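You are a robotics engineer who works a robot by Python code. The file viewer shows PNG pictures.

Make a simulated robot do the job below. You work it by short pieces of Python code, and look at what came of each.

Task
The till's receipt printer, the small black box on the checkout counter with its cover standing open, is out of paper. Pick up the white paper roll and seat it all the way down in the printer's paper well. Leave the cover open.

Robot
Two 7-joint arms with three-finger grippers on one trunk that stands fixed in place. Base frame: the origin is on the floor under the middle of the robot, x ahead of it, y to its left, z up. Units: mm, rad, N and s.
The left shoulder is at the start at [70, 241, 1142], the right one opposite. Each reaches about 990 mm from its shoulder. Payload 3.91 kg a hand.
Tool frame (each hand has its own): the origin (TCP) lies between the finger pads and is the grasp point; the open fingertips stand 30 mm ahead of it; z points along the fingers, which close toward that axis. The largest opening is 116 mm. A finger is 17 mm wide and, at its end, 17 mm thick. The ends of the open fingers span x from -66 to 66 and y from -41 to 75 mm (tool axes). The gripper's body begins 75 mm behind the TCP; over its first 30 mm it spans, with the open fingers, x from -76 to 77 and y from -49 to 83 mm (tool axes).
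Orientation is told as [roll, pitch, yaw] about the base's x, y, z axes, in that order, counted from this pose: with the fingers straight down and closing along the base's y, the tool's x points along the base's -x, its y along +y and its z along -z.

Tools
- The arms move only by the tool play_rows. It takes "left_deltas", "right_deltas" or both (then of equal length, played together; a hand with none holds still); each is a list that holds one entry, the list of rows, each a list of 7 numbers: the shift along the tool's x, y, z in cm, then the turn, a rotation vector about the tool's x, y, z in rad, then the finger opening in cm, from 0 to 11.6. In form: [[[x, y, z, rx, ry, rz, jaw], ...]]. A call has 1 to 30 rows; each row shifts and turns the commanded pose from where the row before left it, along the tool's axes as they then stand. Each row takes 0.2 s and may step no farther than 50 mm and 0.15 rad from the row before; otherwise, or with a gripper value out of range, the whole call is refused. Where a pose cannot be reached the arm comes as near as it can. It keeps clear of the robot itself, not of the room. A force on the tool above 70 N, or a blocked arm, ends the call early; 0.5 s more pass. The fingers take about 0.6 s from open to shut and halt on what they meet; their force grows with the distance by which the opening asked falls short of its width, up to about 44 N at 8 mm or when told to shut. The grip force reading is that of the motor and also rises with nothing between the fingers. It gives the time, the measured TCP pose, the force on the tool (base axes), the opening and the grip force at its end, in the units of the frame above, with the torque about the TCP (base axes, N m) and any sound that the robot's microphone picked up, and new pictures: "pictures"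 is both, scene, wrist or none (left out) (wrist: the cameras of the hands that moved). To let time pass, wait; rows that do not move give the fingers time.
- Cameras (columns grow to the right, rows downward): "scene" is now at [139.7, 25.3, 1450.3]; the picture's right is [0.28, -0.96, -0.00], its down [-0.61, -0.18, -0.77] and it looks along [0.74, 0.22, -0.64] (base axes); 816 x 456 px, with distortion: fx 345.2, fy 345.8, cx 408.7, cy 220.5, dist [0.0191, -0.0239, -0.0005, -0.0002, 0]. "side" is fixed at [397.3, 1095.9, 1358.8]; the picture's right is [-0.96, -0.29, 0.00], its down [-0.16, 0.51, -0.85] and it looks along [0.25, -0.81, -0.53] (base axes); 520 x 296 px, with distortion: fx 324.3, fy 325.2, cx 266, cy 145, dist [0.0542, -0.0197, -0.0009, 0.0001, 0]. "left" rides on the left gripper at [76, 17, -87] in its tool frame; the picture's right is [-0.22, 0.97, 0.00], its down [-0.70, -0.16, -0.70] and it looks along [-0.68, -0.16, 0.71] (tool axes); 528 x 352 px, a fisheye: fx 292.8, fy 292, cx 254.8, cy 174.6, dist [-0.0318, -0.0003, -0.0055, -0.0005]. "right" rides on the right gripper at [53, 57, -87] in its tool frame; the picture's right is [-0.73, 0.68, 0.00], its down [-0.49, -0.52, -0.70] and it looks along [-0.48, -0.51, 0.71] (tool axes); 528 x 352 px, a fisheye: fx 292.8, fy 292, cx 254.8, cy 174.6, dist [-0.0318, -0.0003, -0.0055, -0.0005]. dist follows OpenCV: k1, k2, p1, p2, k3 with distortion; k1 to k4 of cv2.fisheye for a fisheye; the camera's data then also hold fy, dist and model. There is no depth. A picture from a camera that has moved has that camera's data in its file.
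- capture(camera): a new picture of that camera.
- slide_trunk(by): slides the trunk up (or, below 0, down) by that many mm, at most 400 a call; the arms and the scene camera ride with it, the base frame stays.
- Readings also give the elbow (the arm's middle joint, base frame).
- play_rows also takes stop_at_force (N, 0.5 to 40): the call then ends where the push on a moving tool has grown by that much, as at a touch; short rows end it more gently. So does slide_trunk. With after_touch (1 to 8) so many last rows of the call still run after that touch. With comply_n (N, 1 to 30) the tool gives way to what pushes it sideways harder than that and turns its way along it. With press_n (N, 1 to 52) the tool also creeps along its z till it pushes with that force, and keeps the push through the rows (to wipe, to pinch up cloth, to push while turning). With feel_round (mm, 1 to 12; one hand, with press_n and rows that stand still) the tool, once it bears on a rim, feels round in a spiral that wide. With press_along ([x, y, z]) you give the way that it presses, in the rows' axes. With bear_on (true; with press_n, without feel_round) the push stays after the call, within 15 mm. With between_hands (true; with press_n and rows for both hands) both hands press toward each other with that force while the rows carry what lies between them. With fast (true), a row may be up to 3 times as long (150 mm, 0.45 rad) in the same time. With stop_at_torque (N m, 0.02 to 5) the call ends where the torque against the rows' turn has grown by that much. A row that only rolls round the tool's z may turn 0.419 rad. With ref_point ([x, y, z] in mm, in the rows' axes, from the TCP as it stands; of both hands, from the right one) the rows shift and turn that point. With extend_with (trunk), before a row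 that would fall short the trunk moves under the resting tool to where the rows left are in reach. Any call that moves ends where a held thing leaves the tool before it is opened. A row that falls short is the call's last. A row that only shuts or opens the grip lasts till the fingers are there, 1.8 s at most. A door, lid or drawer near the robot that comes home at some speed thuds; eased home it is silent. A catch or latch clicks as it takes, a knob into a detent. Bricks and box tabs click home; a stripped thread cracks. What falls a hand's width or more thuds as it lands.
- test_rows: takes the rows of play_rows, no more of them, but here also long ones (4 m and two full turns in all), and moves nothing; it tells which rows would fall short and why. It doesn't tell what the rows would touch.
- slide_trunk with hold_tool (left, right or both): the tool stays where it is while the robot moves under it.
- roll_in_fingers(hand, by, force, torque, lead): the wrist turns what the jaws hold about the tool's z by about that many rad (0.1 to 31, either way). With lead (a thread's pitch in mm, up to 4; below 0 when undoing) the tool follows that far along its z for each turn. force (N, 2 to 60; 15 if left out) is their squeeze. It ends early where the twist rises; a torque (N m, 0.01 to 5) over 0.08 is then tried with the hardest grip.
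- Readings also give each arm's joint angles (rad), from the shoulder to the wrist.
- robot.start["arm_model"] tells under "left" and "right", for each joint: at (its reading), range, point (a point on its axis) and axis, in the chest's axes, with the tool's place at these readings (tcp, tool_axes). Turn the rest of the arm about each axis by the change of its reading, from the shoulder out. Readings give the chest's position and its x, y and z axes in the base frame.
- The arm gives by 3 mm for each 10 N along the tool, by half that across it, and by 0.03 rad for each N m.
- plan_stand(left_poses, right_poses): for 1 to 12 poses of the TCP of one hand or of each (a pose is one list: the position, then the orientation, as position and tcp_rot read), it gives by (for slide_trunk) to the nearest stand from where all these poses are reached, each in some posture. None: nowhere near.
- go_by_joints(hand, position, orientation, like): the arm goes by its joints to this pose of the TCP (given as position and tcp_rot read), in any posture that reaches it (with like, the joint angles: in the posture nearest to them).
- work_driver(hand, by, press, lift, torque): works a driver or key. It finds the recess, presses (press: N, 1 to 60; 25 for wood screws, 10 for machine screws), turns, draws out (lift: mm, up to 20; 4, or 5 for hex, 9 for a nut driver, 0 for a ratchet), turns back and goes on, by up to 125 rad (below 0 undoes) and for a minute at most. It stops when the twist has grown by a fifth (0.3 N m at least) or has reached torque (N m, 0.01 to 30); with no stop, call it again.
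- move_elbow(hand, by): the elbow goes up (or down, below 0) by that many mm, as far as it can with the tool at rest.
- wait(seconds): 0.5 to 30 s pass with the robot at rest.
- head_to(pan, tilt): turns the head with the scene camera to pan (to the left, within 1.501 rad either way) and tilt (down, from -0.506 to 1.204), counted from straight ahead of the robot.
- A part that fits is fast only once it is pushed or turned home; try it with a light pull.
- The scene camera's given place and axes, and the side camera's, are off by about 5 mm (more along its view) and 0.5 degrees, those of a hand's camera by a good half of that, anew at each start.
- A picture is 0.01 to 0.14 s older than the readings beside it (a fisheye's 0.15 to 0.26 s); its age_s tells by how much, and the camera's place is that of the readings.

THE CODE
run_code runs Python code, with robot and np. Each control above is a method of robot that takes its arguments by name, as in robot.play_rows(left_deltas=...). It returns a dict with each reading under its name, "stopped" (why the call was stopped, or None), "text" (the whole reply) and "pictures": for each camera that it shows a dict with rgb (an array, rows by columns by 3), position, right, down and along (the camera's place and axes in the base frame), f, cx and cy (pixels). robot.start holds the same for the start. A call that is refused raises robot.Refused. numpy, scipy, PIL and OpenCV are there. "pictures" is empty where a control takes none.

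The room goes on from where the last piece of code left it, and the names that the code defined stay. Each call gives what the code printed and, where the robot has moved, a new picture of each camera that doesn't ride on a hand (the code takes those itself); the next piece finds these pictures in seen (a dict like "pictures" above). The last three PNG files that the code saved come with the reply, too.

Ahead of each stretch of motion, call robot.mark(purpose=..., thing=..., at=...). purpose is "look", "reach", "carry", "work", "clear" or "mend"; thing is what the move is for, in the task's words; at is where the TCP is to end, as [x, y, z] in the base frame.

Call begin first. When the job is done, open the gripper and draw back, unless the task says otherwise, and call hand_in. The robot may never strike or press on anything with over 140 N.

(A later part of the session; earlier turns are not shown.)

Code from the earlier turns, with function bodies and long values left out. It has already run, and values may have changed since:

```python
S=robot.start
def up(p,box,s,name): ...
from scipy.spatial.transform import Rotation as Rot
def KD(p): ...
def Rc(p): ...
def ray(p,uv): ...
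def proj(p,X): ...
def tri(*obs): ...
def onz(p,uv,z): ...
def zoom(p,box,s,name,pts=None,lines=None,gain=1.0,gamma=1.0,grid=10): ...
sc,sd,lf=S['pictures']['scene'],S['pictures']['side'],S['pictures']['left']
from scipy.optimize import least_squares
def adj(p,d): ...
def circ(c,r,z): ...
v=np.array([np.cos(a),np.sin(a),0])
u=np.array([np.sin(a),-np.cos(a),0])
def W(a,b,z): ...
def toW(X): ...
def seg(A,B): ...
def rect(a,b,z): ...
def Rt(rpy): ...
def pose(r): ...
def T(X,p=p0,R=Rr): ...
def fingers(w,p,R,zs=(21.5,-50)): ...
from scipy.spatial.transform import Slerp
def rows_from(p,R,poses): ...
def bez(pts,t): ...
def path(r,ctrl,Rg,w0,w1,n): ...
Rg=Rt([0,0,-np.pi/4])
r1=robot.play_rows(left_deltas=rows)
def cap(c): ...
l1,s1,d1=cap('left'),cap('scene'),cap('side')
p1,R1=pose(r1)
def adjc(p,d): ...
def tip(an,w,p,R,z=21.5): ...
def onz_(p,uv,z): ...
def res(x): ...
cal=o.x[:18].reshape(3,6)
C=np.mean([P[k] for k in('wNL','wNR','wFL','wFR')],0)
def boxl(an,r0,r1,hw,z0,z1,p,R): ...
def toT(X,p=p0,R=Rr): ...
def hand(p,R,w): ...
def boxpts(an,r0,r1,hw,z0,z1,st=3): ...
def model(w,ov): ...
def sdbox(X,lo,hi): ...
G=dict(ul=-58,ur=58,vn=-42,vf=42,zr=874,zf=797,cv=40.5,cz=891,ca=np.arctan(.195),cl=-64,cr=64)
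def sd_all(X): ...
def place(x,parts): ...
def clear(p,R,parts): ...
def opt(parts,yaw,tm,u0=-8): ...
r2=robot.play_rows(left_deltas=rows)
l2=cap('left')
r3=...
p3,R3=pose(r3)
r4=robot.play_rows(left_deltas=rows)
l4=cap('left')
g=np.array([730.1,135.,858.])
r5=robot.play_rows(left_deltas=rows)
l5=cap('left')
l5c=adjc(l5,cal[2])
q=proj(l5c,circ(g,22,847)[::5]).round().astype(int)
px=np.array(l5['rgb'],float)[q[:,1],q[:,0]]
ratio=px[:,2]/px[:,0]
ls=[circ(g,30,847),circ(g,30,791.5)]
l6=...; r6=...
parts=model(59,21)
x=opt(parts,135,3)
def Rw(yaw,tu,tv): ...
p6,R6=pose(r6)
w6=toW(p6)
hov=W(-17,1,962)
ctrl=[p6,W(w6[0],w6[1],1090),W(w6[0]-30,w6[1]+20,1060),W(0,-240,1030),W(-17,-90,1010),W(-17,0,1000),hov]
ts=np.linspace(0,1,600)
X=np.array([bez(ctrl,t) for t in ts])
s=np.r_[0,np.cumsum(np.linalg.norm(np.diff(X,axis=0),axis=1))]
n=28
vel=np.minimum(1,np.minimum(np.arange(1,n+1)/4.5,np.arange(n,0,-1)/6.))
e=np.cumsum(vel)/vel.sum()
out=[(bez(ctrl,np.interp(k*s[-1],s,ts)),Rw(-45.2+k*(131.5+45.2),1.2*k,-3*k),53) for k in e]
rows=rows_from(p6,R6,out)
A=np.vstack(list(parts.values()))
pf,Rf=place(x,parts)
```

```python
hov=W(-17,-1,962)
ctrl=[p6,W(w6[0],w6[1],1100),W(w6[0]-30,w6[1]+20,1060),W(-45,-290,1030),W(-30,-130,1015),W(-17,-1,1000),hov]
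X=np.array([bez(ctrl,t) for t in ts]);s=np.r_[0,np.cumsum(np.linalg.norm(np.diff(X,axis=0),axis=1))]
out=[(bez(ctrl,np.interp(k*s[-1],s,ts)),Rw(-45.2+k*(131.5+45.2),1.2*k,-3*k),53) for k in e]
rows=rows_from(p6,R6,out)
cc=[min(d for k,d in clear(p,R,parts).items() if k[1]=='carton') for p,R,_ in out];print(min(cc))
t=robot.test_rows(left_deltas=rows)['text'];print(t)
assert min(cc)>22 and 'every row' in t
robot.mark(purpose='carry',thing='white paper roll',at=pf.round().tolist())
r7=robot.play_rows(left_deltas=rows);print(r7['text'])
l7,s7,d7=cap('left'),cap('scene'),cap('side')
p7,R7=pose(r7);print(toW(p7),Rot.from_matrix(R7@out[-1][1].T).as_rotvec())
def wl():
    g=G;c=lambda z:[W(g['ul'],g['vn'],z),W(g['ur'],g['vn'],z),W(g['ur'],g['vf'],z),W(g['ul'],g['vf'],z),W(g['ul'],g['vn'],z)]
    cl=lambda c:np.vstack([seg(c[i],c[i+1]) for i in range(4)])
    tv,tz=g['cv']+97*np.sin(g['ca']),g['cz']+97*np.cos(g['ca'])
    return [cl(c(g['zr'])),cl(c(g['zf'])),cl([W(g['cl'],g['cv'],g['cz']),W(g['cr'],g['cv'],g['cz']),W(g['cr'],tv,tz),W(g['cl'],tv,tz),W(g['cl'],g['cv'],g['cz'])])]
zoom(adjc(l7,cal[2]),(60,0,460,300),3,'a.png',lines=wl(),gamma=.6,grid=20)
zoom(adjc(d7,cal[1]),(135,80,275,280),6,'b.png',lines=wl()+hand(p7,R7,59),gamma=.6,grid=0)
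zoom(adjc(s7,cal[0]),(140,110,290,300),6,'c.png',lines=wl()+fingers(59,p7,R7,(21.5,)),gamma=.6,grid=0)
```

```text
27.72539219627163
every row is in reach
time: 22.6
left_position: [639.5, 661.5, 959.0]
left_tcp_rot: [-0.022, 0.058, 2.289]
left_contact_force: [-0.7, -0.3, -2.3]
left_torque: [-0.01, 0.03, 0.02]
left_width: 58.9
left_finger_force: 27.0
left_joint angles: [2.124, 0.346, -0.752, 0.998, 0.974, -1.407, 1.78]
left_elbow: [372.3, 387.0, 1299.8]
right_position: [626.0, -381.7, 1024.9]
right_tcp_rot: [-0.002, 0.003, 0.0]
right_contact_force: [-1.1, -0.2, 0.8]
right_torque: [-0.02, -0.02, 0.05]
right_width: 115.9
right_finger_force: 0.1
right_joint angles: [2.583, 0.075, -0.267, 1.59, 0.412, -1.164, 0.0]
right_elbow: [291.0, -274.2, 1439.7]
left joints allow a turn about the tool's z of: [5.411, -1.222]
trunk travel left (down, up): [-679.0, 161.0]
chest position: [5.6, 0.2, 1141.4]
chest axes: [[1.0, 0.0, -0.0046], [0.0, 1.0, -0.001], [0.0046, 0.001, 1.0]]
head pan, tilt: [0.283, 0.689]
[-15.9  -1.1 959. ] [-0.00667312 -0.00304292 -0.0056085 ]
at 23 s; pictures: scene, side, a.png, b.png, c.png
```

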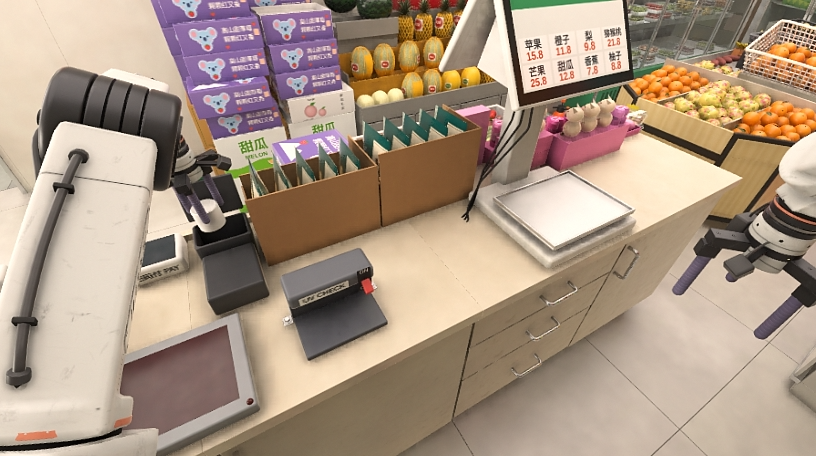

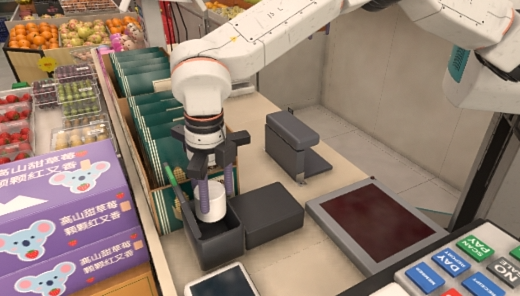

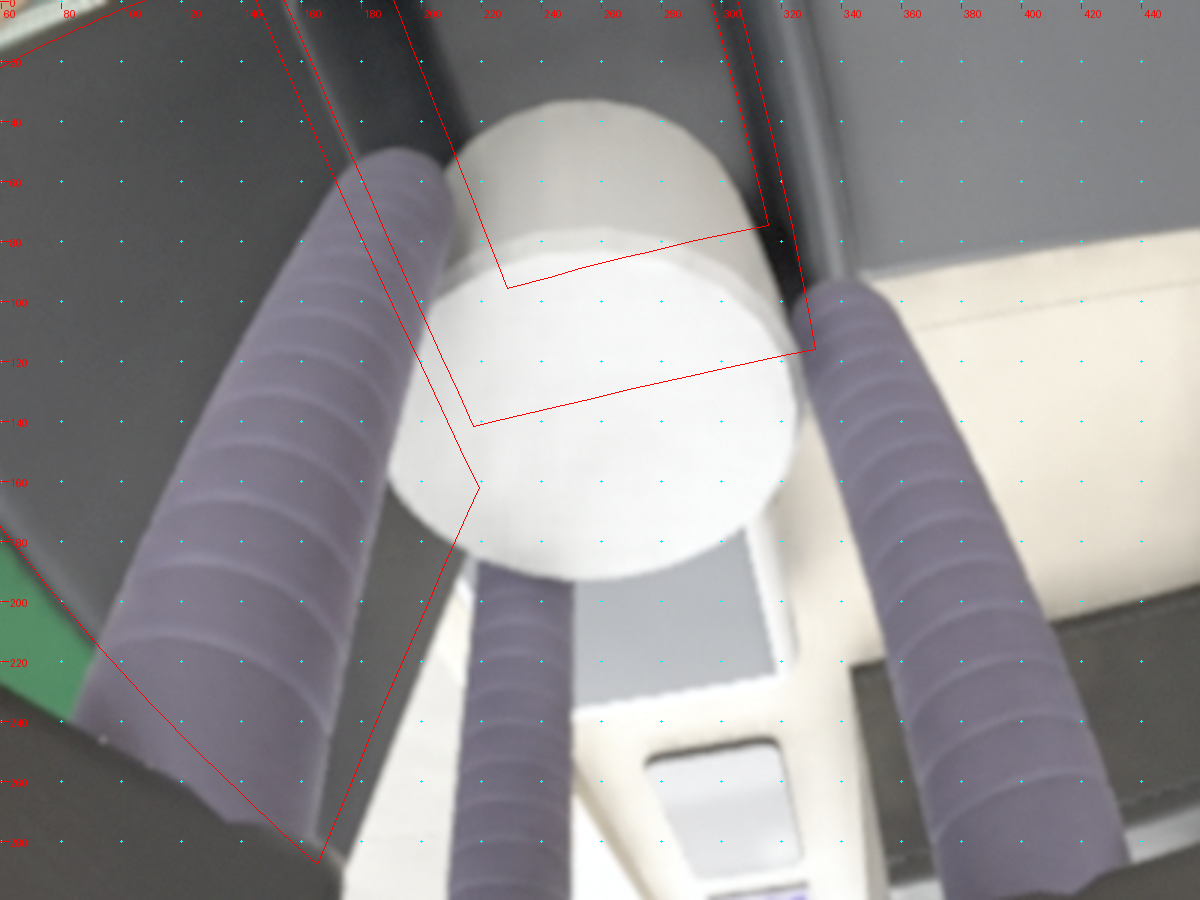

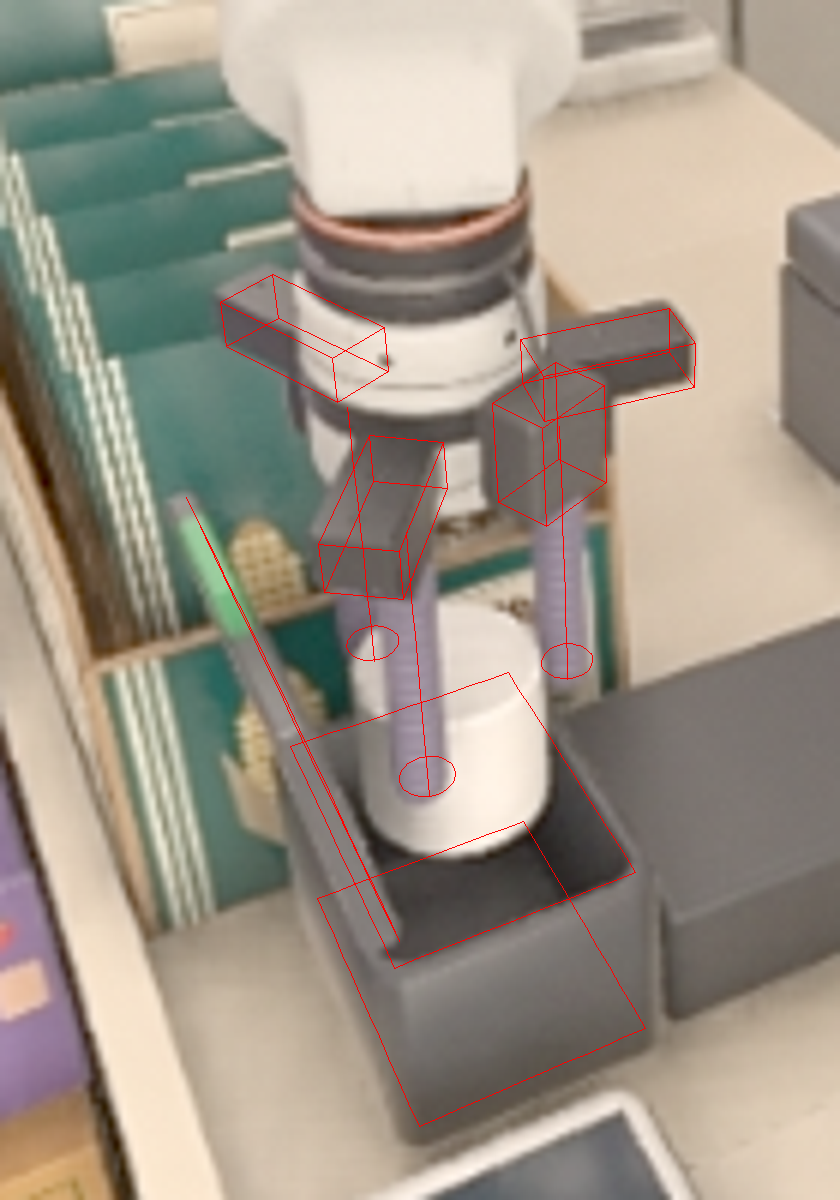

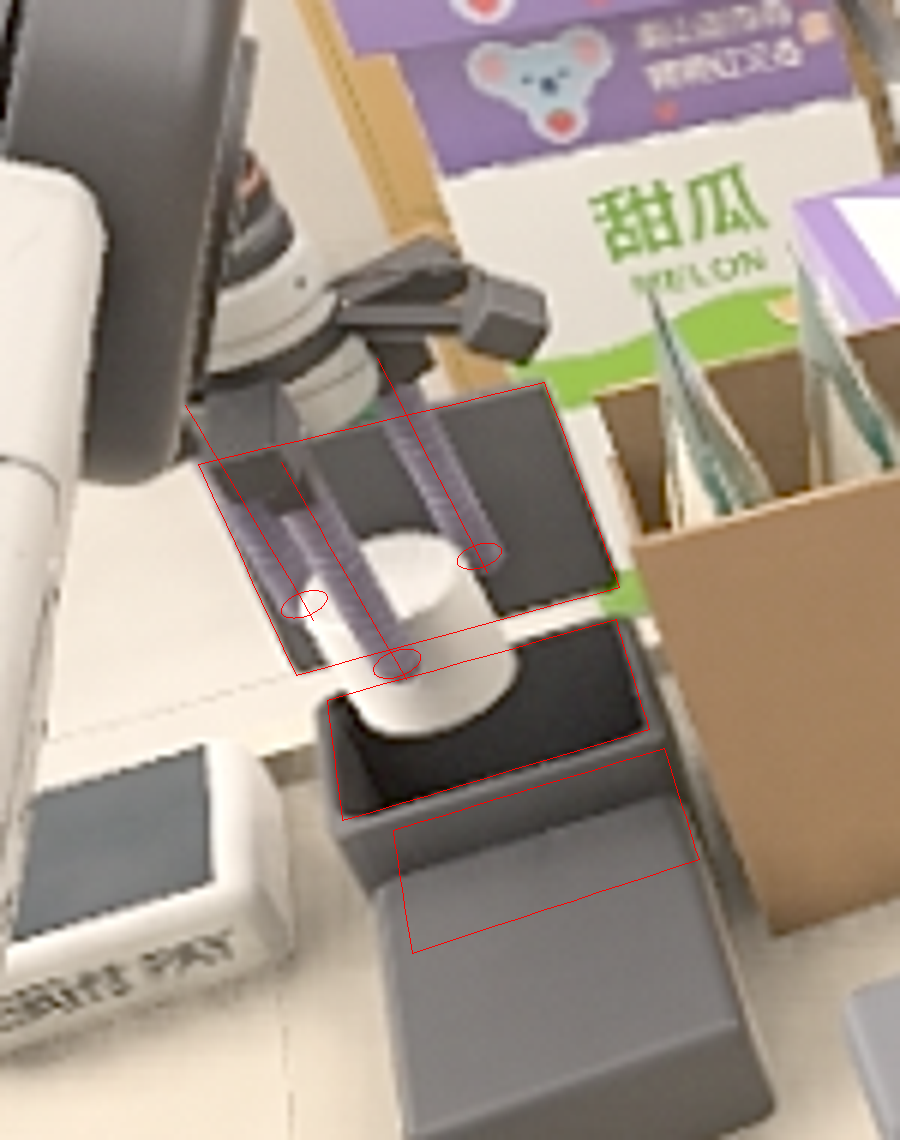

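```python
ims=[np.array(cap('left')['rgb'],float) for _ in range(4)]
l7a=dict(l7);l7a['rgb']=np.mean(ims,0)
l7c=adjc(l7a,cal[2]);d7c=adjc(d7,cal[1]);s7c=adjc(s7,cal[0])
print(toW(l7c['position']))
zoom(l7c,(130,0,370,110),6,'a.png',gamma=.7,gain=2.2,grid=10)
zoom(l7c,(0,0,528,352),2,'b.png',gamma=.6,lines=wl(),grid=20)
zoom(d7c,(160,160,250,250),12,'c.png',gamma=.7,grid=5)
```

```text
[  50.2  -25.6 1047.9]
at 23 s; pictures: a.png, b.png, c.png
```

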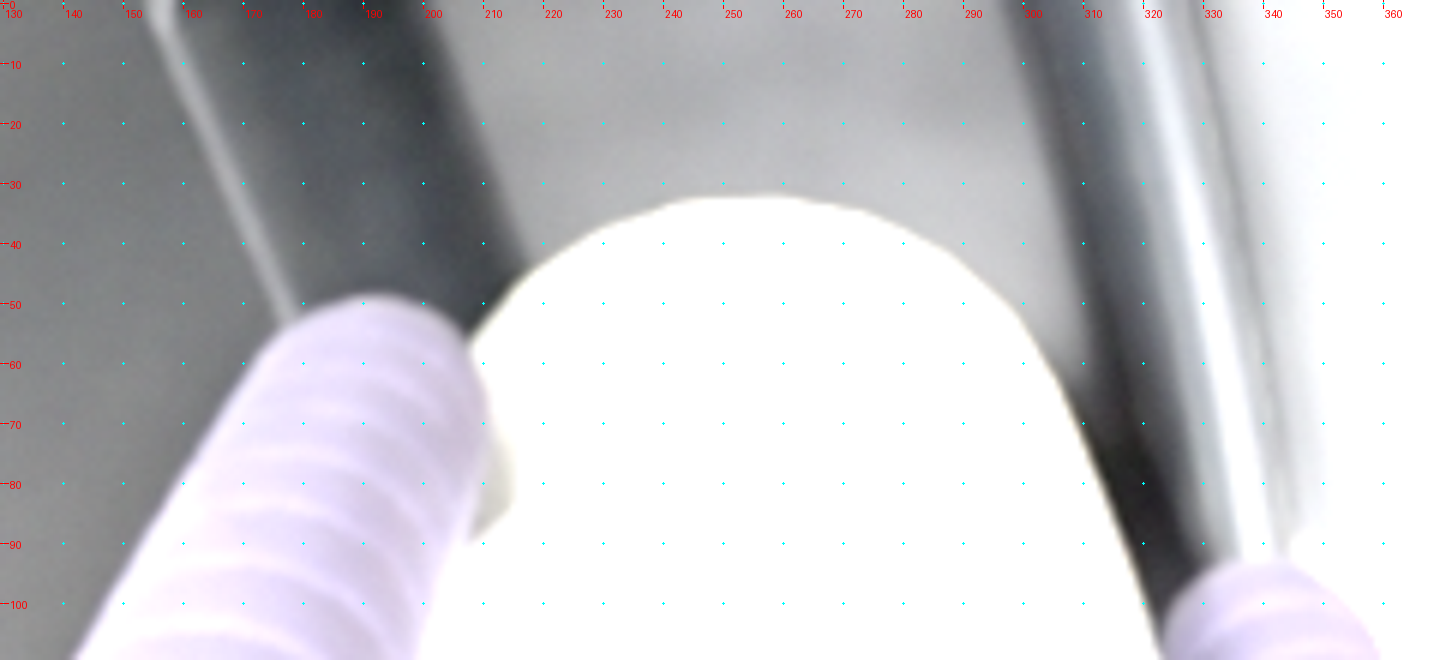

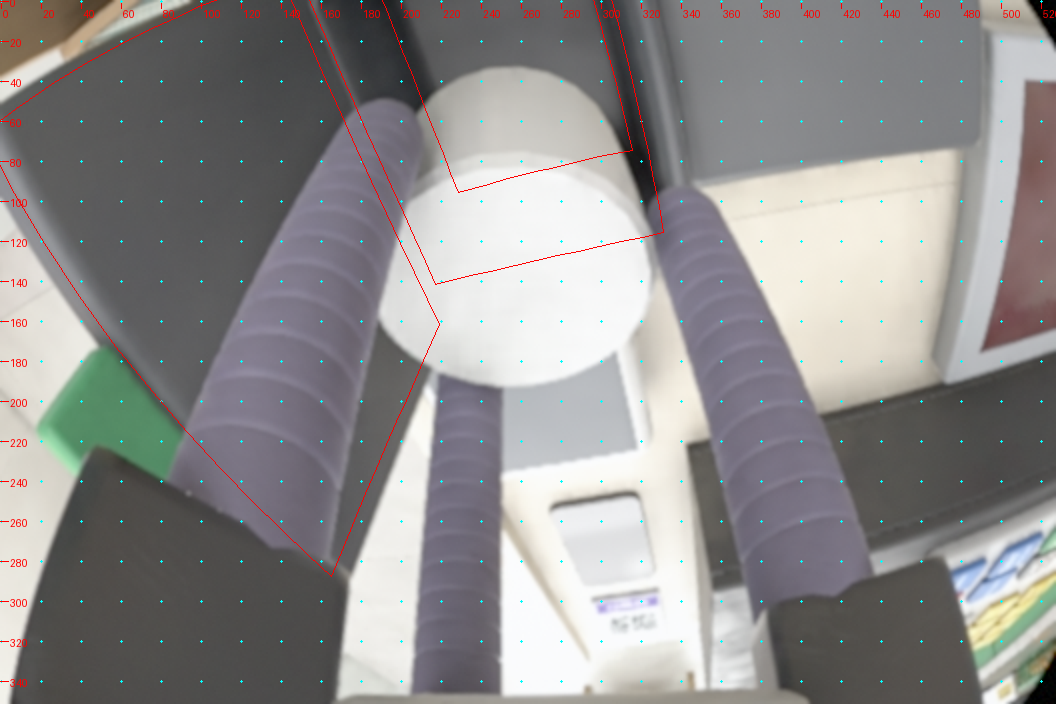

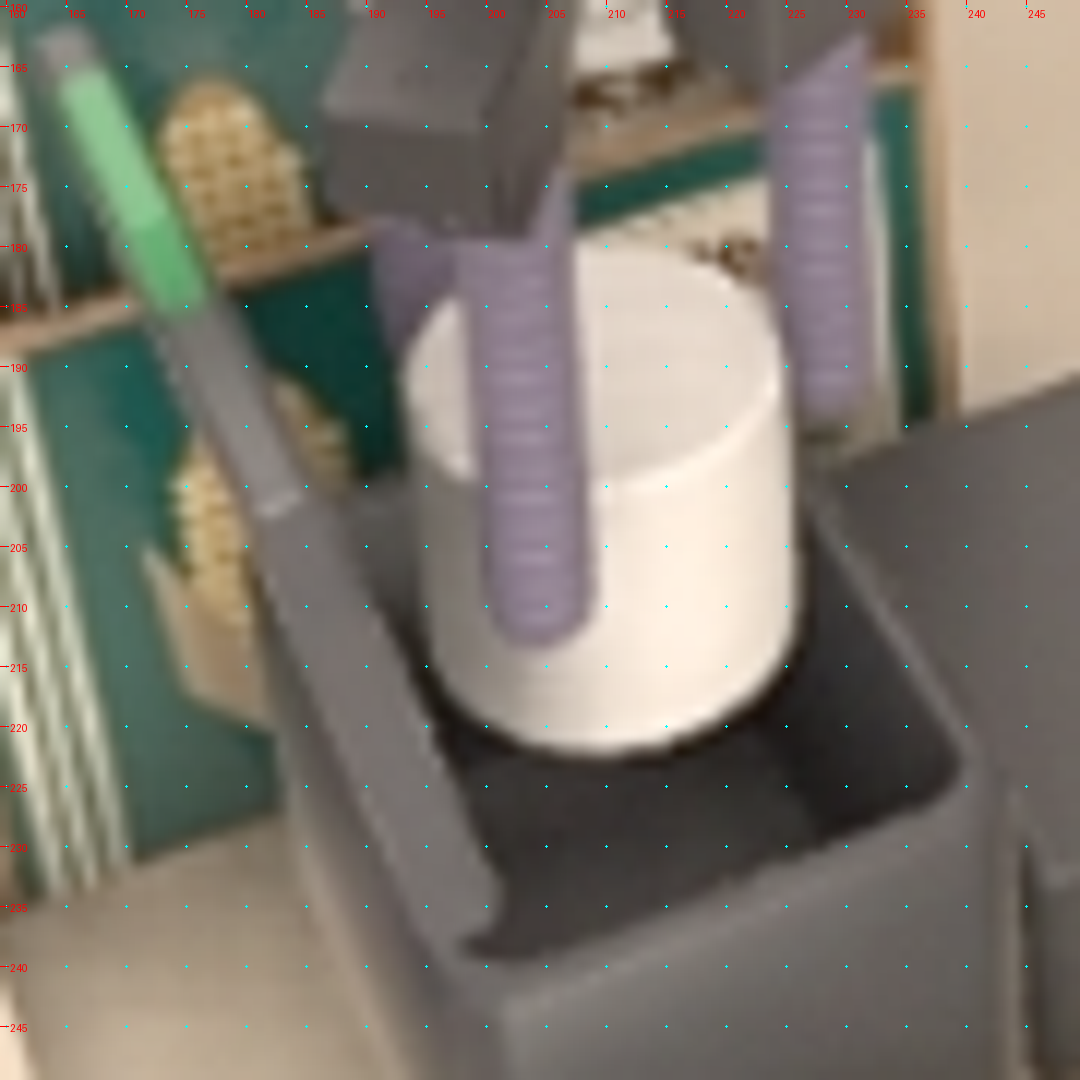

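```python
for nm,z,pts in [('near floor',797,[(297.5,5),(306.5,40),(310.5,60)]),('far floor',797,[(203,5),(217,42)]),('near rim top',874,[(320,5),(329,40),(338,88)]),('near rim inner',872,[(313,5),(322,40),(331,88)]),('near rim outer',872,[(329,5),(337,40),(344,85)]),('cover bottom',891,[(155,5),(175,52)]),('cover top',986,[(5,68),(52,163),(175,287)])]:
    print(nm,[toW(onz_(l7c,q,z)) for q in pts])
# fingertips in the hand camera
for an,q in((330,(191.5,68.5)),(90,(341,109.5))): print(an,proj(l7c,tip(an,59,p7,R7))[0]-q)
def local(cam,ob):
    f=least_squares(lambda d:np.r_[np.concatenate([proj(adj(cam,np.r_[d,0,0,0]),Q)[0]-q for Q,q in ob]),d/8],np.zeros(3));print(f.x.round(1),f.fun.round(1));return adj(cam,np.r_[f.x,0,0,0])
d7l=local(d7c,[(tip(210,59,p7,R7),(204.6,209.2)),(tip(90,59,p7,R7),(227.9,190.6)),(T([0,0,9],p7,R7),(208.7,189.8))])
print('left rim inner',[toW(onz_(d7l,q,873)) for q in[(210,237),(230,229),(239.5,223.5)]])
print('near rim inner',[toW(onz_(d7l,q,873)) for q in[(230,206.5),(238,219.5)]])
print('cover',toW(onz_(d7l,(184.5,200.5),986)),toW(onz_(d7l,(201.5,234),891)),toW(onz_(d7l,(166.5,162),986)))
s7l=local(s7c,[(tip(90,59,p7,R7),(206.3,219.3)),(tip(330,59,p7,R7),(219.5,201.3))])
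print('scene inner corners',[toW(onz_(s7l,q,873)) for q in[(196.5,245.5),(195,227),(247,231),(242,213.5)]])
print('tri cover TL',tri((d7l,(184.5,200.5)),(l7c,(175,287)),(s7l,(173.5,187))),toW(tri((d7l,(184.5,200.5)),(l7c,(175,287)),(s7l,(173.5,187)))[0]))
```

```text
near floor [array([  9.9, -41.6, 797. ]), array([-23.2, -41.3, 797. ]), array([-42.8, -40.5, 797. ])]
far floor [array([ 33. ,  33.8, 797. ]), array([ -3.7,  34. , 797. ])]
near rim top [array([ 19.5, -49.5, 874. ]), array([ -3.6, -50. , 874. ]), array([-37.6, -49.8, 874. ])]
near rim inner [array([ 20. , -45.7, 872. ]), array([ -3.3, -46. , 872. ]), array([-37.6, -45.4, 872. ])]
near rim outer [array([ 18.2, -55.1, 872. ]), array([ -5.2, -55.3, 872. ]), array([-37.3, -54.5, 872. ])]
cover bottom [array([ 50. ,  36.3, 891. ]), array([ 19.1,  36.5, 891. ])]
cover top [array([ 59.4,  52.8, 986. ]), array([ 21.7,  58.5, 986. ]), array([-63.9,  53.2, 986. ])]
330 [-5.06588739  2.8826607 ]
90 [-4.78507053  1.92171835]
[-2.1 -1.3  0.3] [-0.1  0.1 -0.1 -0.6  0.3  0.5 -0.3 -0.2  0. ]
left rim inner [array([-57.5,  20. , 873. ]), array([-57.3, -21.9, 873. ]), array([-53. , -44.6, 873. ])]
near rim inner [array([  2. , -47.2, 873. ]), array([-41.4, -46.5, 873. ])]
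cover [-62.6  56.2 986. ] [-59.   35.6 891. ] [ 65.   54.7 986. ]
[-1.7  0.1 -1.2] [-0.2 -0.   0.2  0.1 -0.2  0.  -0.2]
scene inner corners [array([-59.3, -40.1, 873. ]), array([-57.4,  36.1, 873. ]), array([ 55.2, -42.3, 873. ]), array([ 55.8,  37.7, 873. ])]
tri cover TL (array([645.5, 734.6, 986. ]), [1.5, 1.6, 0.4]) [-63.4  54.9 986. ]
at 23 s; pictures: none, as the robot has not moved
```

```python
for nm,l,r in(('0',lf,S),('1',l1,r1),('2',l2,r2),('4',l4,r4),('6',l6,r6),('7',l7,r7)):
    p,R=pose(r);print(nm,toT(l['position'],p,R).round(1),(Rc(l)@R).round(3).ravel())
I3=np.eye(3);Z3=np.zeros(3)
ct=dict(l1);ct['position']=np.array([76,17,-87.]);Rm=Rc(l1)@R1
ct['right'],ct['down'],ct['along']=Rm
ob=[(330,116,(138,25.8)),(210,116,(224,215)),(90,116,(400.5,100.7)),(330,82,(169.8,51.5)),(210,82,(229.8,197.3)),(90,82,(365.7,106)),(330,59,(191.5,68.5)),(90,59,(341,109.5))]
f=least_squares(lambda d:np.r_[np.concatenate([proj(adjc(ct,d),tip(a,w,Z3,I3))[0]-q for a,w,q in ob]),d[:3]/3,d[3:]/.005],np.zeros(6),x_scale='jac');print(f.x.round(4),f.fun.round(1))
ct=adjc(ct,f.x)
def hc(l,r):
    p,R=pose(r);q=dict(l);q['position']=p+R@ct['position']
    for k in('right','down','along'): q[k]=R@ct[k]
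    return q
l7c=hc(l7a,r7)
for nm,z,pts in [('near floor',797,[(297.5,5),(306.5,40),(310.5,60)]),('far floor',797,[(203,5),(217,42)]),('near rim top',874,[(320,5),(329,40),(338,88)]),('near rim inner',872,[(313,5),(322,40),(331,88)]),('near rim outer',872,[(329,5),(337,40),(344,85)]),('cover bottom',891,[(155,5),(175,52)]),('cover top',986,[(5,68),(52,163),(175,287)])]:
    print(nm,[toW(onz_(l7c,q,z)) for q in pts])
zoom(l7c,(280,0,370,100),10,'a.png',gamma=.8,gain=1.6,grid=10)
a=l7a['rgb'].mean(2);print(np.c_[np.arange(300,345),a[40,300:345].round()].T)
```

```text
0 [ 75.4  16.3 -87.3] [-0.223  0.975 -0.001 -0.696 -0.16  -0.7   -0.682 -0.155  0.714]
1 [ 75.2  15.9 -86.7] [-0.223  0.975  0.001 -0.696 -0.158 -0.7   -0.682 -0.157  0.714]
2 [ 74.9  17.1 -87.1] [-0.224  0.975 -0.    -0.697 -0.16  -0.699 -0.682 -0.156  0.715]
4 [ 75.5  16.5 -85.9] [-0.224  0.975  0.001 -0.697 -0.16  -0.699 -0.681 -0.157  0.715]
6 [ 73.2  17.1 -87.4] [-0.224  0.975 -0.001 -0.697 -0.161 -0.699 -0.682 -0.156  0.715]
7 [ 76.4  18.6 -87.5] [-0.224  0.975 -0.001 -0.694 -0.16  -0.702 -0.684 -0.157  0.712]
[-3.7160e-01  2.2385e+00  4.6472e+00  3.6000e-03 -8.0000e-04  5.4000e-03] [-0.4 -0.1 -0.2 -0.8 -0.5  1.1 -0.1 -0.3  0.5 -1.2  0.3  0.3 -0.2  0.3
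  0.5  0.4 -0.1  0.7  1.5  0.7 -0.2  1.1]
near floor [array([ 10.3, -39.5, 797. ]), array([-22.7, -39.2, 797. ]), array([-42.2, -38.4, 797. ])]
far floor [array([ 33.4,  35.8, 797. ]), array([ -3.2,  36. , 797. ])]
near rim top [array([ 19.5, -47.2, 874. ]), array([ -3.6, -47.7, 874. ]), array([-37.4, -47.5, 874. ])]
near rim inner [array([ 20. , -43.4, 872. ]), array([ -3.3, -43.7, 872. ]), array([-37.4, -43.1, 872. ])]
near rim outer [array([ 18.1, -52.9, 872. ]), array([ -5.2, -53. , 872. ]), array([-37.1, -52.2, 872. ])]
cover bottom [array([ 49.9,  38.6, 891. ]), array([ 19. ,  38.7, 891. ])]
cover top [array([ 58.6,  55.2, 986. ]), array([ 21.1,  60.5, 986. ]), array([-63. ,  54.6, 986. ])]
[[300. 301. 302. 303. 304. 305. 306. 307. 308. 309. 310. 311. 312. 313.
  314. 315. 316. 317. 318. 319. 320. 321. 322. 323. 324. 325. 326. 327.
  328. 329. 330. 331. 332. 333. 334. 335. 336. 337. 338. 339. 340. 341.
  342. 343. 344.]
 [ 58.  56.  55.  53.  52.  48.  44.  36.  29.  22.  19.  16.  16.  17.
   19.  20.  22.  24.  26.  28.  33.  38.  46.  51.  53.  55.  61.  72.
   82.  88.  87.  80.  72.  65.  58.  54.  49.  48.  52.  57.  62.  65.
   68.  70.  74.]]
at 23 s; pictures: a.png
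```

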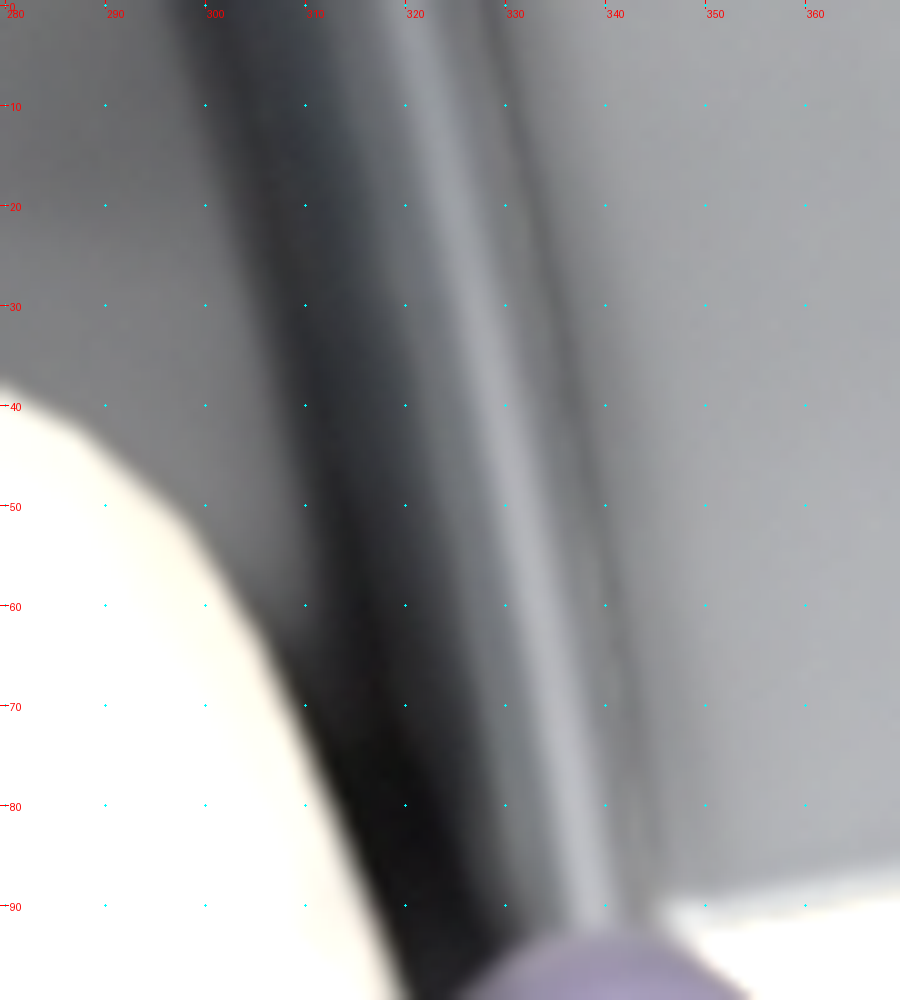

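```python
G.update(ul=-56,ur=56,vn=-42.3,vf=38.7,cv=38.4,ca=np.arctan((55.2-38.4)/95))
for tm in(3,4.5,6,8):
    x=opt(parts,132,tm,-13);print(tm,x.round(1),{k:round(float(d),1) for k,d in clear(*place(x,parts),parts).items() if d<x[5]+12})
x=opt(parts,132,4,-13);pf,Rf=place(x,parts);print(x,toW(pf))
for h in(0,10,20,30,40,50,60,70,80,90):
    c=clear(pf+[0,0,h],Rf,parts);print(h,{k:round(float(d),1) for k,d in c.items() if d<5})
```

```text
3 [-13.8   5.7 131.7   1.5  -1.4   1.3] {('fing', 'near'): 1.3, ('fing', 'far'): 3.0, ('fing', 'left'): 1.7, ('fing', 'cover'): 4.4, ('rail', 'cover'): 1.3, ('cam', 'carton'): 12.8, ('body', 'cover'): 9.9, ('roll', 'far'): 1.3, ('roll', 'left'): 12.4}
4.5 [-13.8   5.7 131.7   1.5  -1.4   1.3] {('fing', 'near'): 1.3, ('fing', 'far'): 3.0, ('fing', 'left'): 1.7, ('fing', 'cover'): 4.4, ('rail', 'cover'): 1.3, ('cam', 'carton'): 12.8, ('body', 'cover'): 9.9, ('roll', 'far'): 1.3, ('roll', 'left'): 12.4}
6 [-13.8   5.7 131.7   1.5  -1.4   1.3] {('fing', 'near'): 1.3, ('fing', 'far'): 3.0, ('fing', 'left'): 1.7, ('fing', 'cover'): 4.4, ('rail', 'cover'): 1.3, ('cam', 'carton'): 12.8, ('body', 'cover'): 9.9, ('roll', 'far'): 1.3, ('roll', 'left'): 12.4}
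8 [-13.8   5.7 131.7   1.5  -1.4   1.3] {('fing', 'near'): 1.3, ('fing', 'far'): 3.0, ('fing', 'left'): 1.7, ('fing', 'cover'): 4.4, ('rail', 'cover'): 1.3, ('cam', 'carton'): 12.8, ('body', 'cover'): 9.9, ('roll', 'far'): 1.3, ('roll', 'left'): 12.4}
[-13.83715684   5.73308021 131.67503037   1.4643098   -1.41522987
   1.34748577] [-13.8   5.7 862.6]
0 {('fing', 'near'): 1.3, ('fing', 'far'): 3.0, ('fing', 'left'): 1.7, ('fing', 'cover'): 4.4, ('rail', 'cover'): 1.3, ('roll', 'far'): 1.3}
10 {('fing', 'near'): 1.6, ('fing', 'far'): 3.0, ('fing', 'left'): 2.0, ('fing', 'cover'): 3.8, ('rail', 'cover'): 2.5, ('roll', 'far'): 1.3}
20 {('fing', 'near'): 1.9, ('fing', 'far'): 3.0, ('fing', 'left'): 2.2, ('fing', 'cover'): 3.9, ('rail', 'cover'): 3.8, ('roll', 'far'): 1.3}
30 {('fing', 'near'): 2.1, ('fing', 'far'): 3.0, ('fing', 'left'): 2.4, ('fing', 'cover'): 3.3, ('roll', 'far'): 1.3}
40 {('fing', 'cover'): 3.4, ('roll', 'far'): 1.3, ('roll', 'cover'): 3.0}
50 {('fing', 'cover'): 2.7, ('roll', 'far'): 1.3, ('roll', 'cover'): 2.2}
60 {('fing', 'cover'): 4.5, ('roll', 'far'): 1.3, ('roll', 'cover'): 3.7}
70 {('roll', 'far'): 1.3, ('roll', 'cover'): 2.7}
80 {('roll', 'far'): 5.0, ('roll', 'cover'): 1.7}
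90 {('roll', 'cover'): 2.4}
at 23 s; pictures: none, as the robot has not moved
```

```python
Rf=Rw(131.7,1.5,-2.5);pf=W(-13.8,5.7,863)
robot.mark(purpose='carry',thing='white paper roll',at=pf.round().tolist())
rows,out=path(r7,[W(-15.5,1,930),W(-14,4.7,910)],Rf,53,53,7)
r8=robot.play_rows(left_deltas=rows,stop_at_force=4);print(r8['text'])
def look(r,w=59):
    l,s_,d=hc(cap('left'),r),adjc(cap('scene'),cal[0]),adjc(cap('side'),cal[1])
    p,R=pose(r);rv=np.degrees(Rot.from_matrix(R@Rf.T).as_rotvec());print(toW(p),'rot err u,v,z',rv@u,rv@v,rv[2])
    zoom(l,(100,0,440,230),4,'a.png',lines=wl(),gamma=.6,grid=10)
    zoom(d,(150,110,270,270),7,'b.png',gamma=.6,grid=10)
    zoom(s_,(160,140,280,270),8,'c.png',gamma=.6,grid=10)
    return l,s_,d
l8,s8,d8=look(r8)
```

```text
time: 25.2
left_position: [643.6, 666.1, 910.9]
left_tcp_rot: [-0.033, 0.044, 2.3]
left_contact_force: [-0.2, 0.0, -1.0]
left_torque: [0.0, 0.0, -0.03]
left_width: 58.9
left_finger_force: 25.4
left_joint angles: [2.04, 0.36, -0.721, 0.983, 0.969, -1.319, 1.752]
left_elbow: [382.9, 391.4, 1273.6]
right_position: [626.0, -381.6, 1025.0]
right_tcp_rot: [-0.002, 0.003, 0.0]
right_contact_force: [0.4, 0.2, -0.9]
right_torque: [0.0, 0.01, 0.02]
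right_width: 115.9
right_finger_force: 0.1
right_joint angles: [2.583, 0.075, -0.267, 1.59, 0.412, -1.164, -0.002]
right_elbow: [291.0, -274.2, 1439.7]
left joints allow a turn about the tool's z of: [5.411, -1.222]
trunk travel left (down, up): [-679.0, 161.0]
chest position: [5.7, 0.3, 1141.4]
chest axes: [[1.0, 0.0, -0.0046], [0.0, 1.0, -0.001], [0.0046, 0.001, 1.0]]
head pan, tilt: [0.283, 0.689]
[-16.3   5.1 910.9] rot err u,v,z 0.24134112637642022 -0.12583759260478575 0.1255124051375047
at 25 s; pictures: scene, side, a.png, b.png, c.png
```

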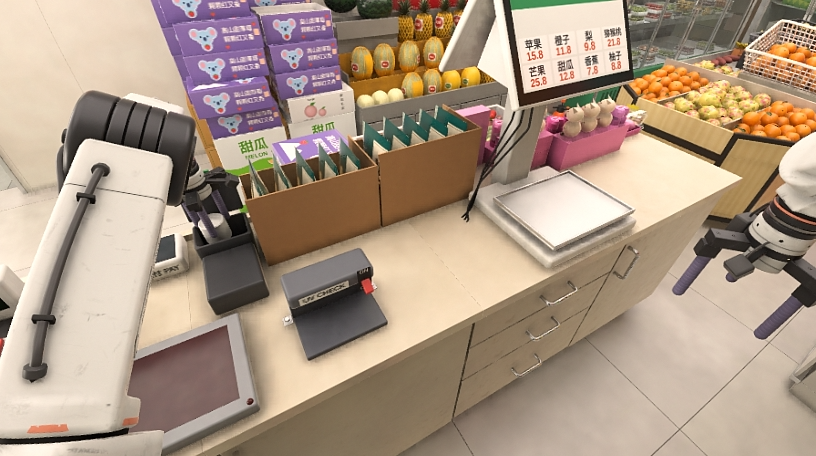

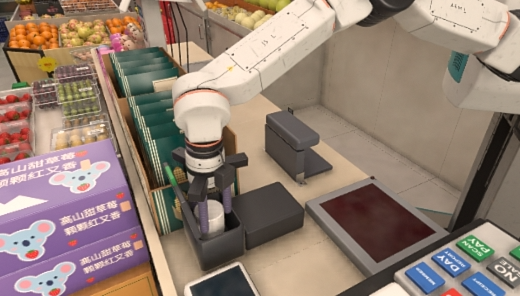

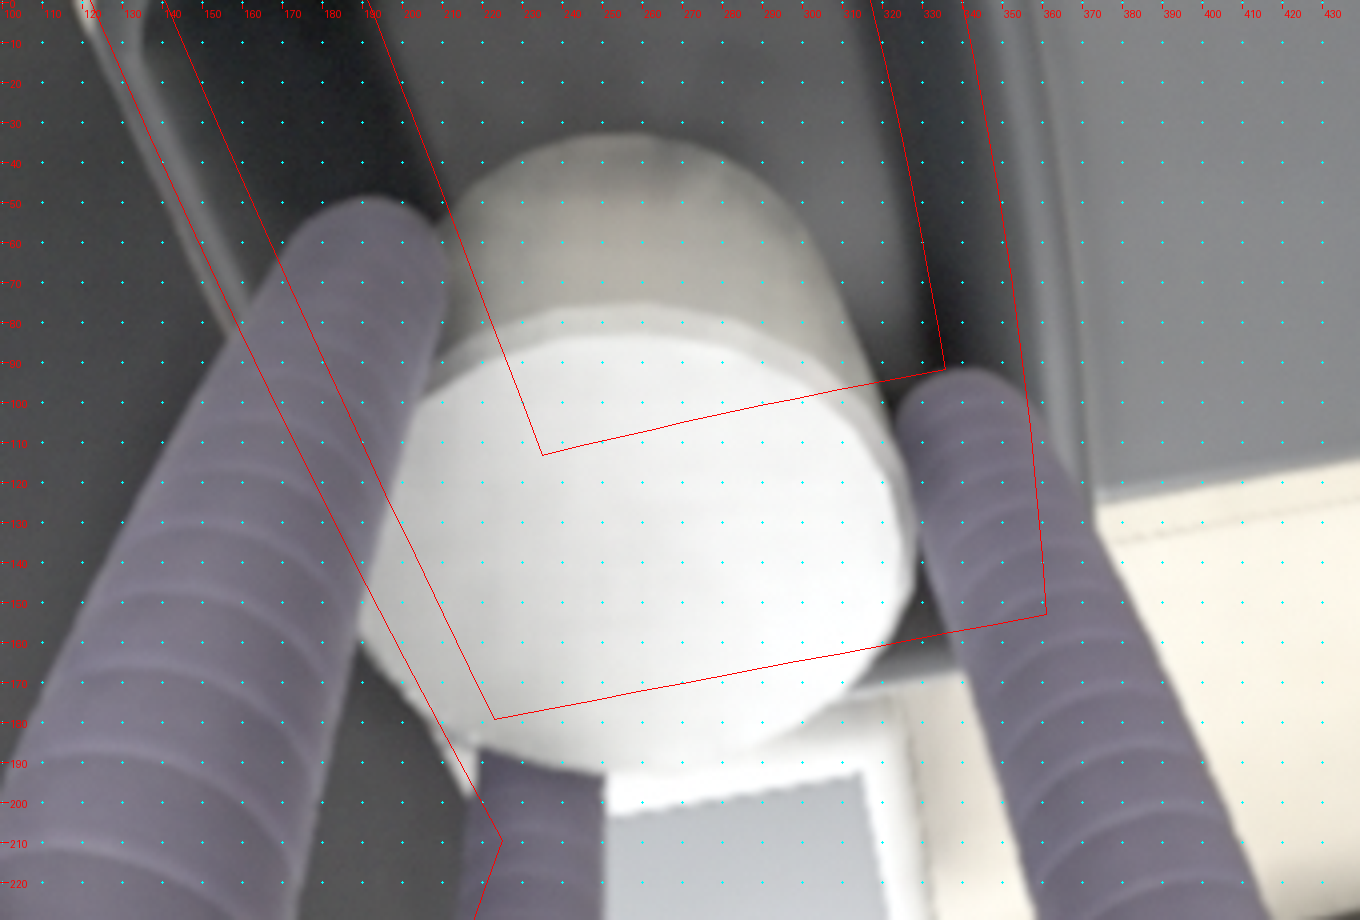

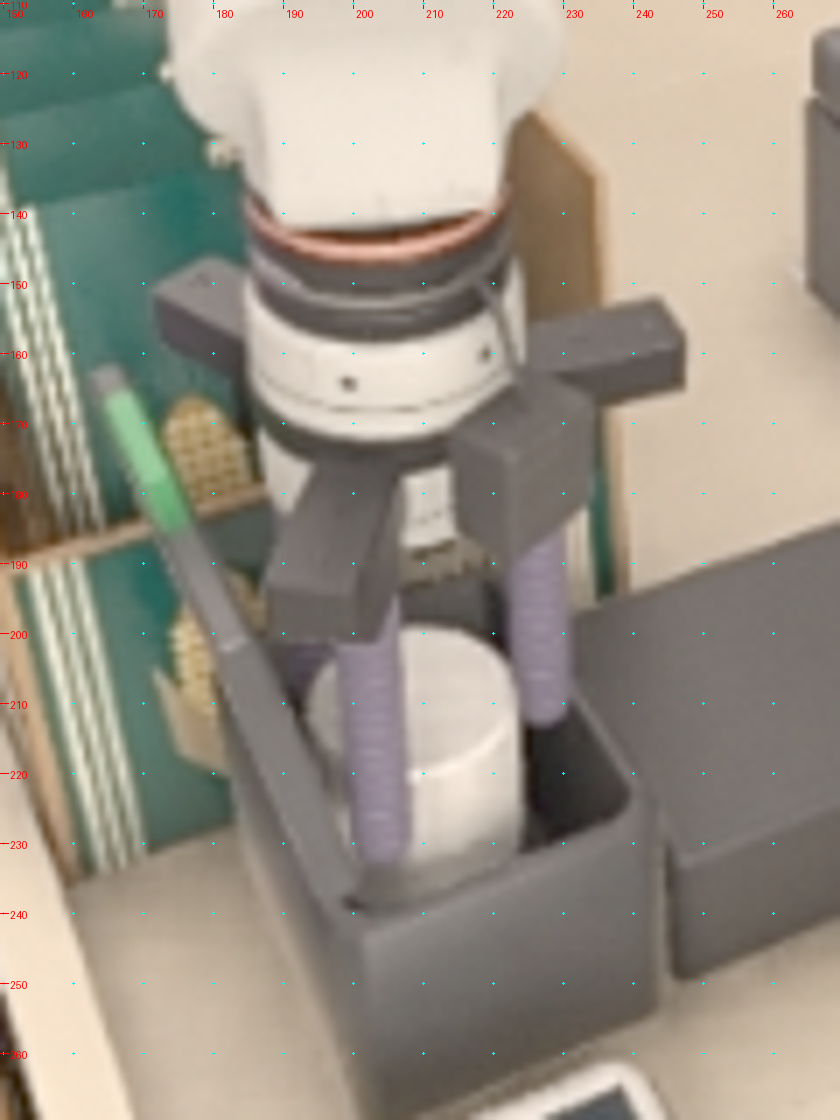

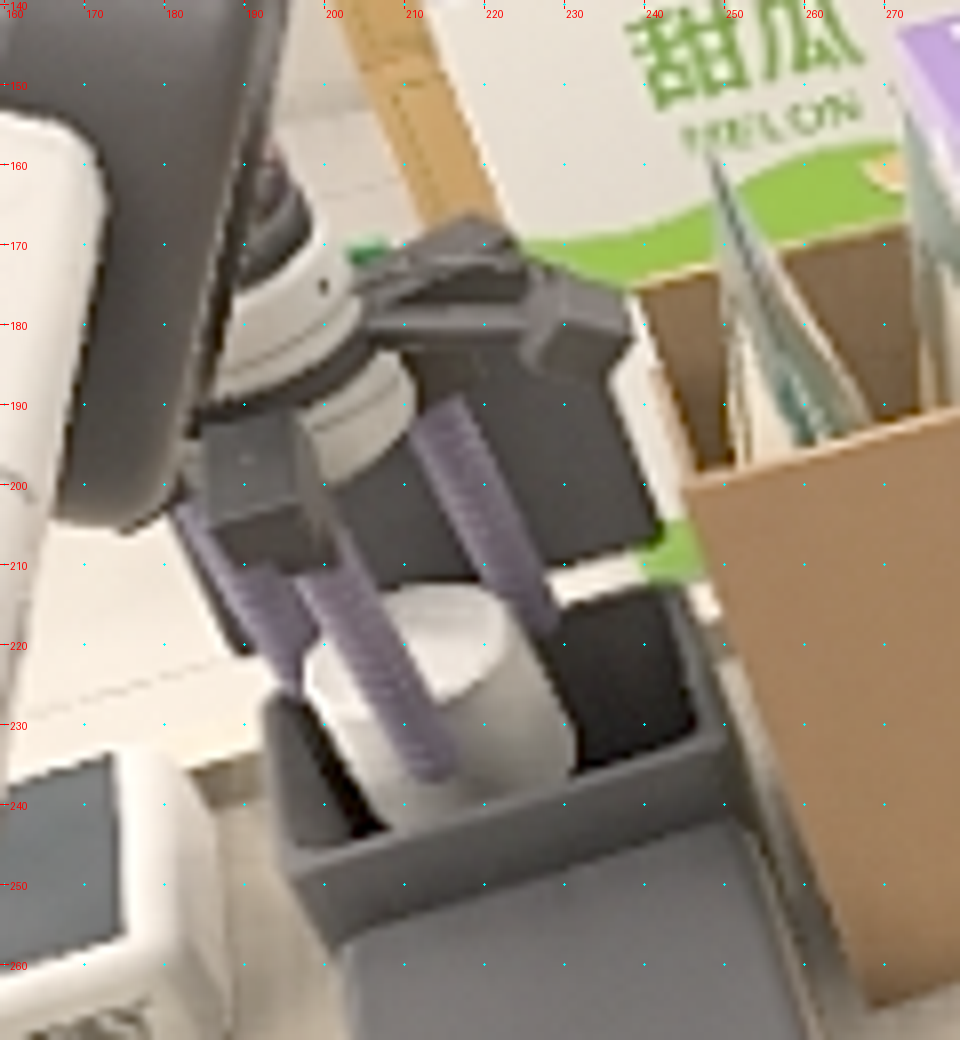

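```python
p8,R8=pose(r8)
Rf=Rw(131.7,1.4,-2.3)
zs=[906,901,896,891,886,881,876,872,869,866.5,864.5,863,861.5,860,858.5,857,855.5,854]
sl=Slerp([0,1],Rot.from_matrix([R8,Rf]))
out=[]
for i,z in enumerate(zs):
    k=min(1,(i+1)/4);out.append((W(-16.3+k*2.0,5.1-k*.1,z),sl(k).as_matrix(),53))
r9=robot.play_rows(left_deltas=rows_from(p8,R8,out),stop_at_force=3);print(r9['text'])
l9,s9,d9=look(r9)
```

```text
time: 28.4
left_position: [645.5, 663.4, 865.7]
left_tcp_rot: [-0.033, 0.032, 2.304]
left_contact_force: [-2.0, -1.0, 1.0]
left_torque: [0.06, 0.01, 0.11]
left_width: 58.9
left_finger_force: 25.7
left_joint angles: [1.951, 0.363, -0.705, 0.962, 0.993, -1.264, 1.733]
left_elbow: [392.4, 392.2, 1243.7]
right_position: [625.8, -382.1, 1024.8]
right_tcp_rot: [-0.002, 0.003, 0.0]
right_contact_force: [0.5, 0.4, 0.5]
right_torque: [0.01, -0.03, 0.0]
right_width: 115.9
right_finger_force: 0.0
right_joint angles: [2.581, 0.075, -0.267, 1.59, 0.412, -1.164, 0.0]
right_elbow: [291.0, -274.2, 1439.7]
left joints allow a turn about the tool's z of: [5.411, -1.222]
trunk travel left (down, up): [-679.0, 161.0]
chest position: [5.3, -0.2, 1141.4]
chest axes: [[1.0, -0.0001, -0.0043], [0.0001, 1.0, -0.0006], [0.0043, 0.0006, 1.0]]
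head pan, tilt: [0.283, 0.689]
stopped in row 13 (left hand): the force on the tool changed by as much as was asked; the commanded pose now lies on the row's line, as far along as the tool got
[-13.    4.5 865.7] rot err u,v,z 0.3802022102993917 0.36145822224628793 0.351788200852926
at 28 s; pictures: scene, side, a.png, b.png, c.png
```

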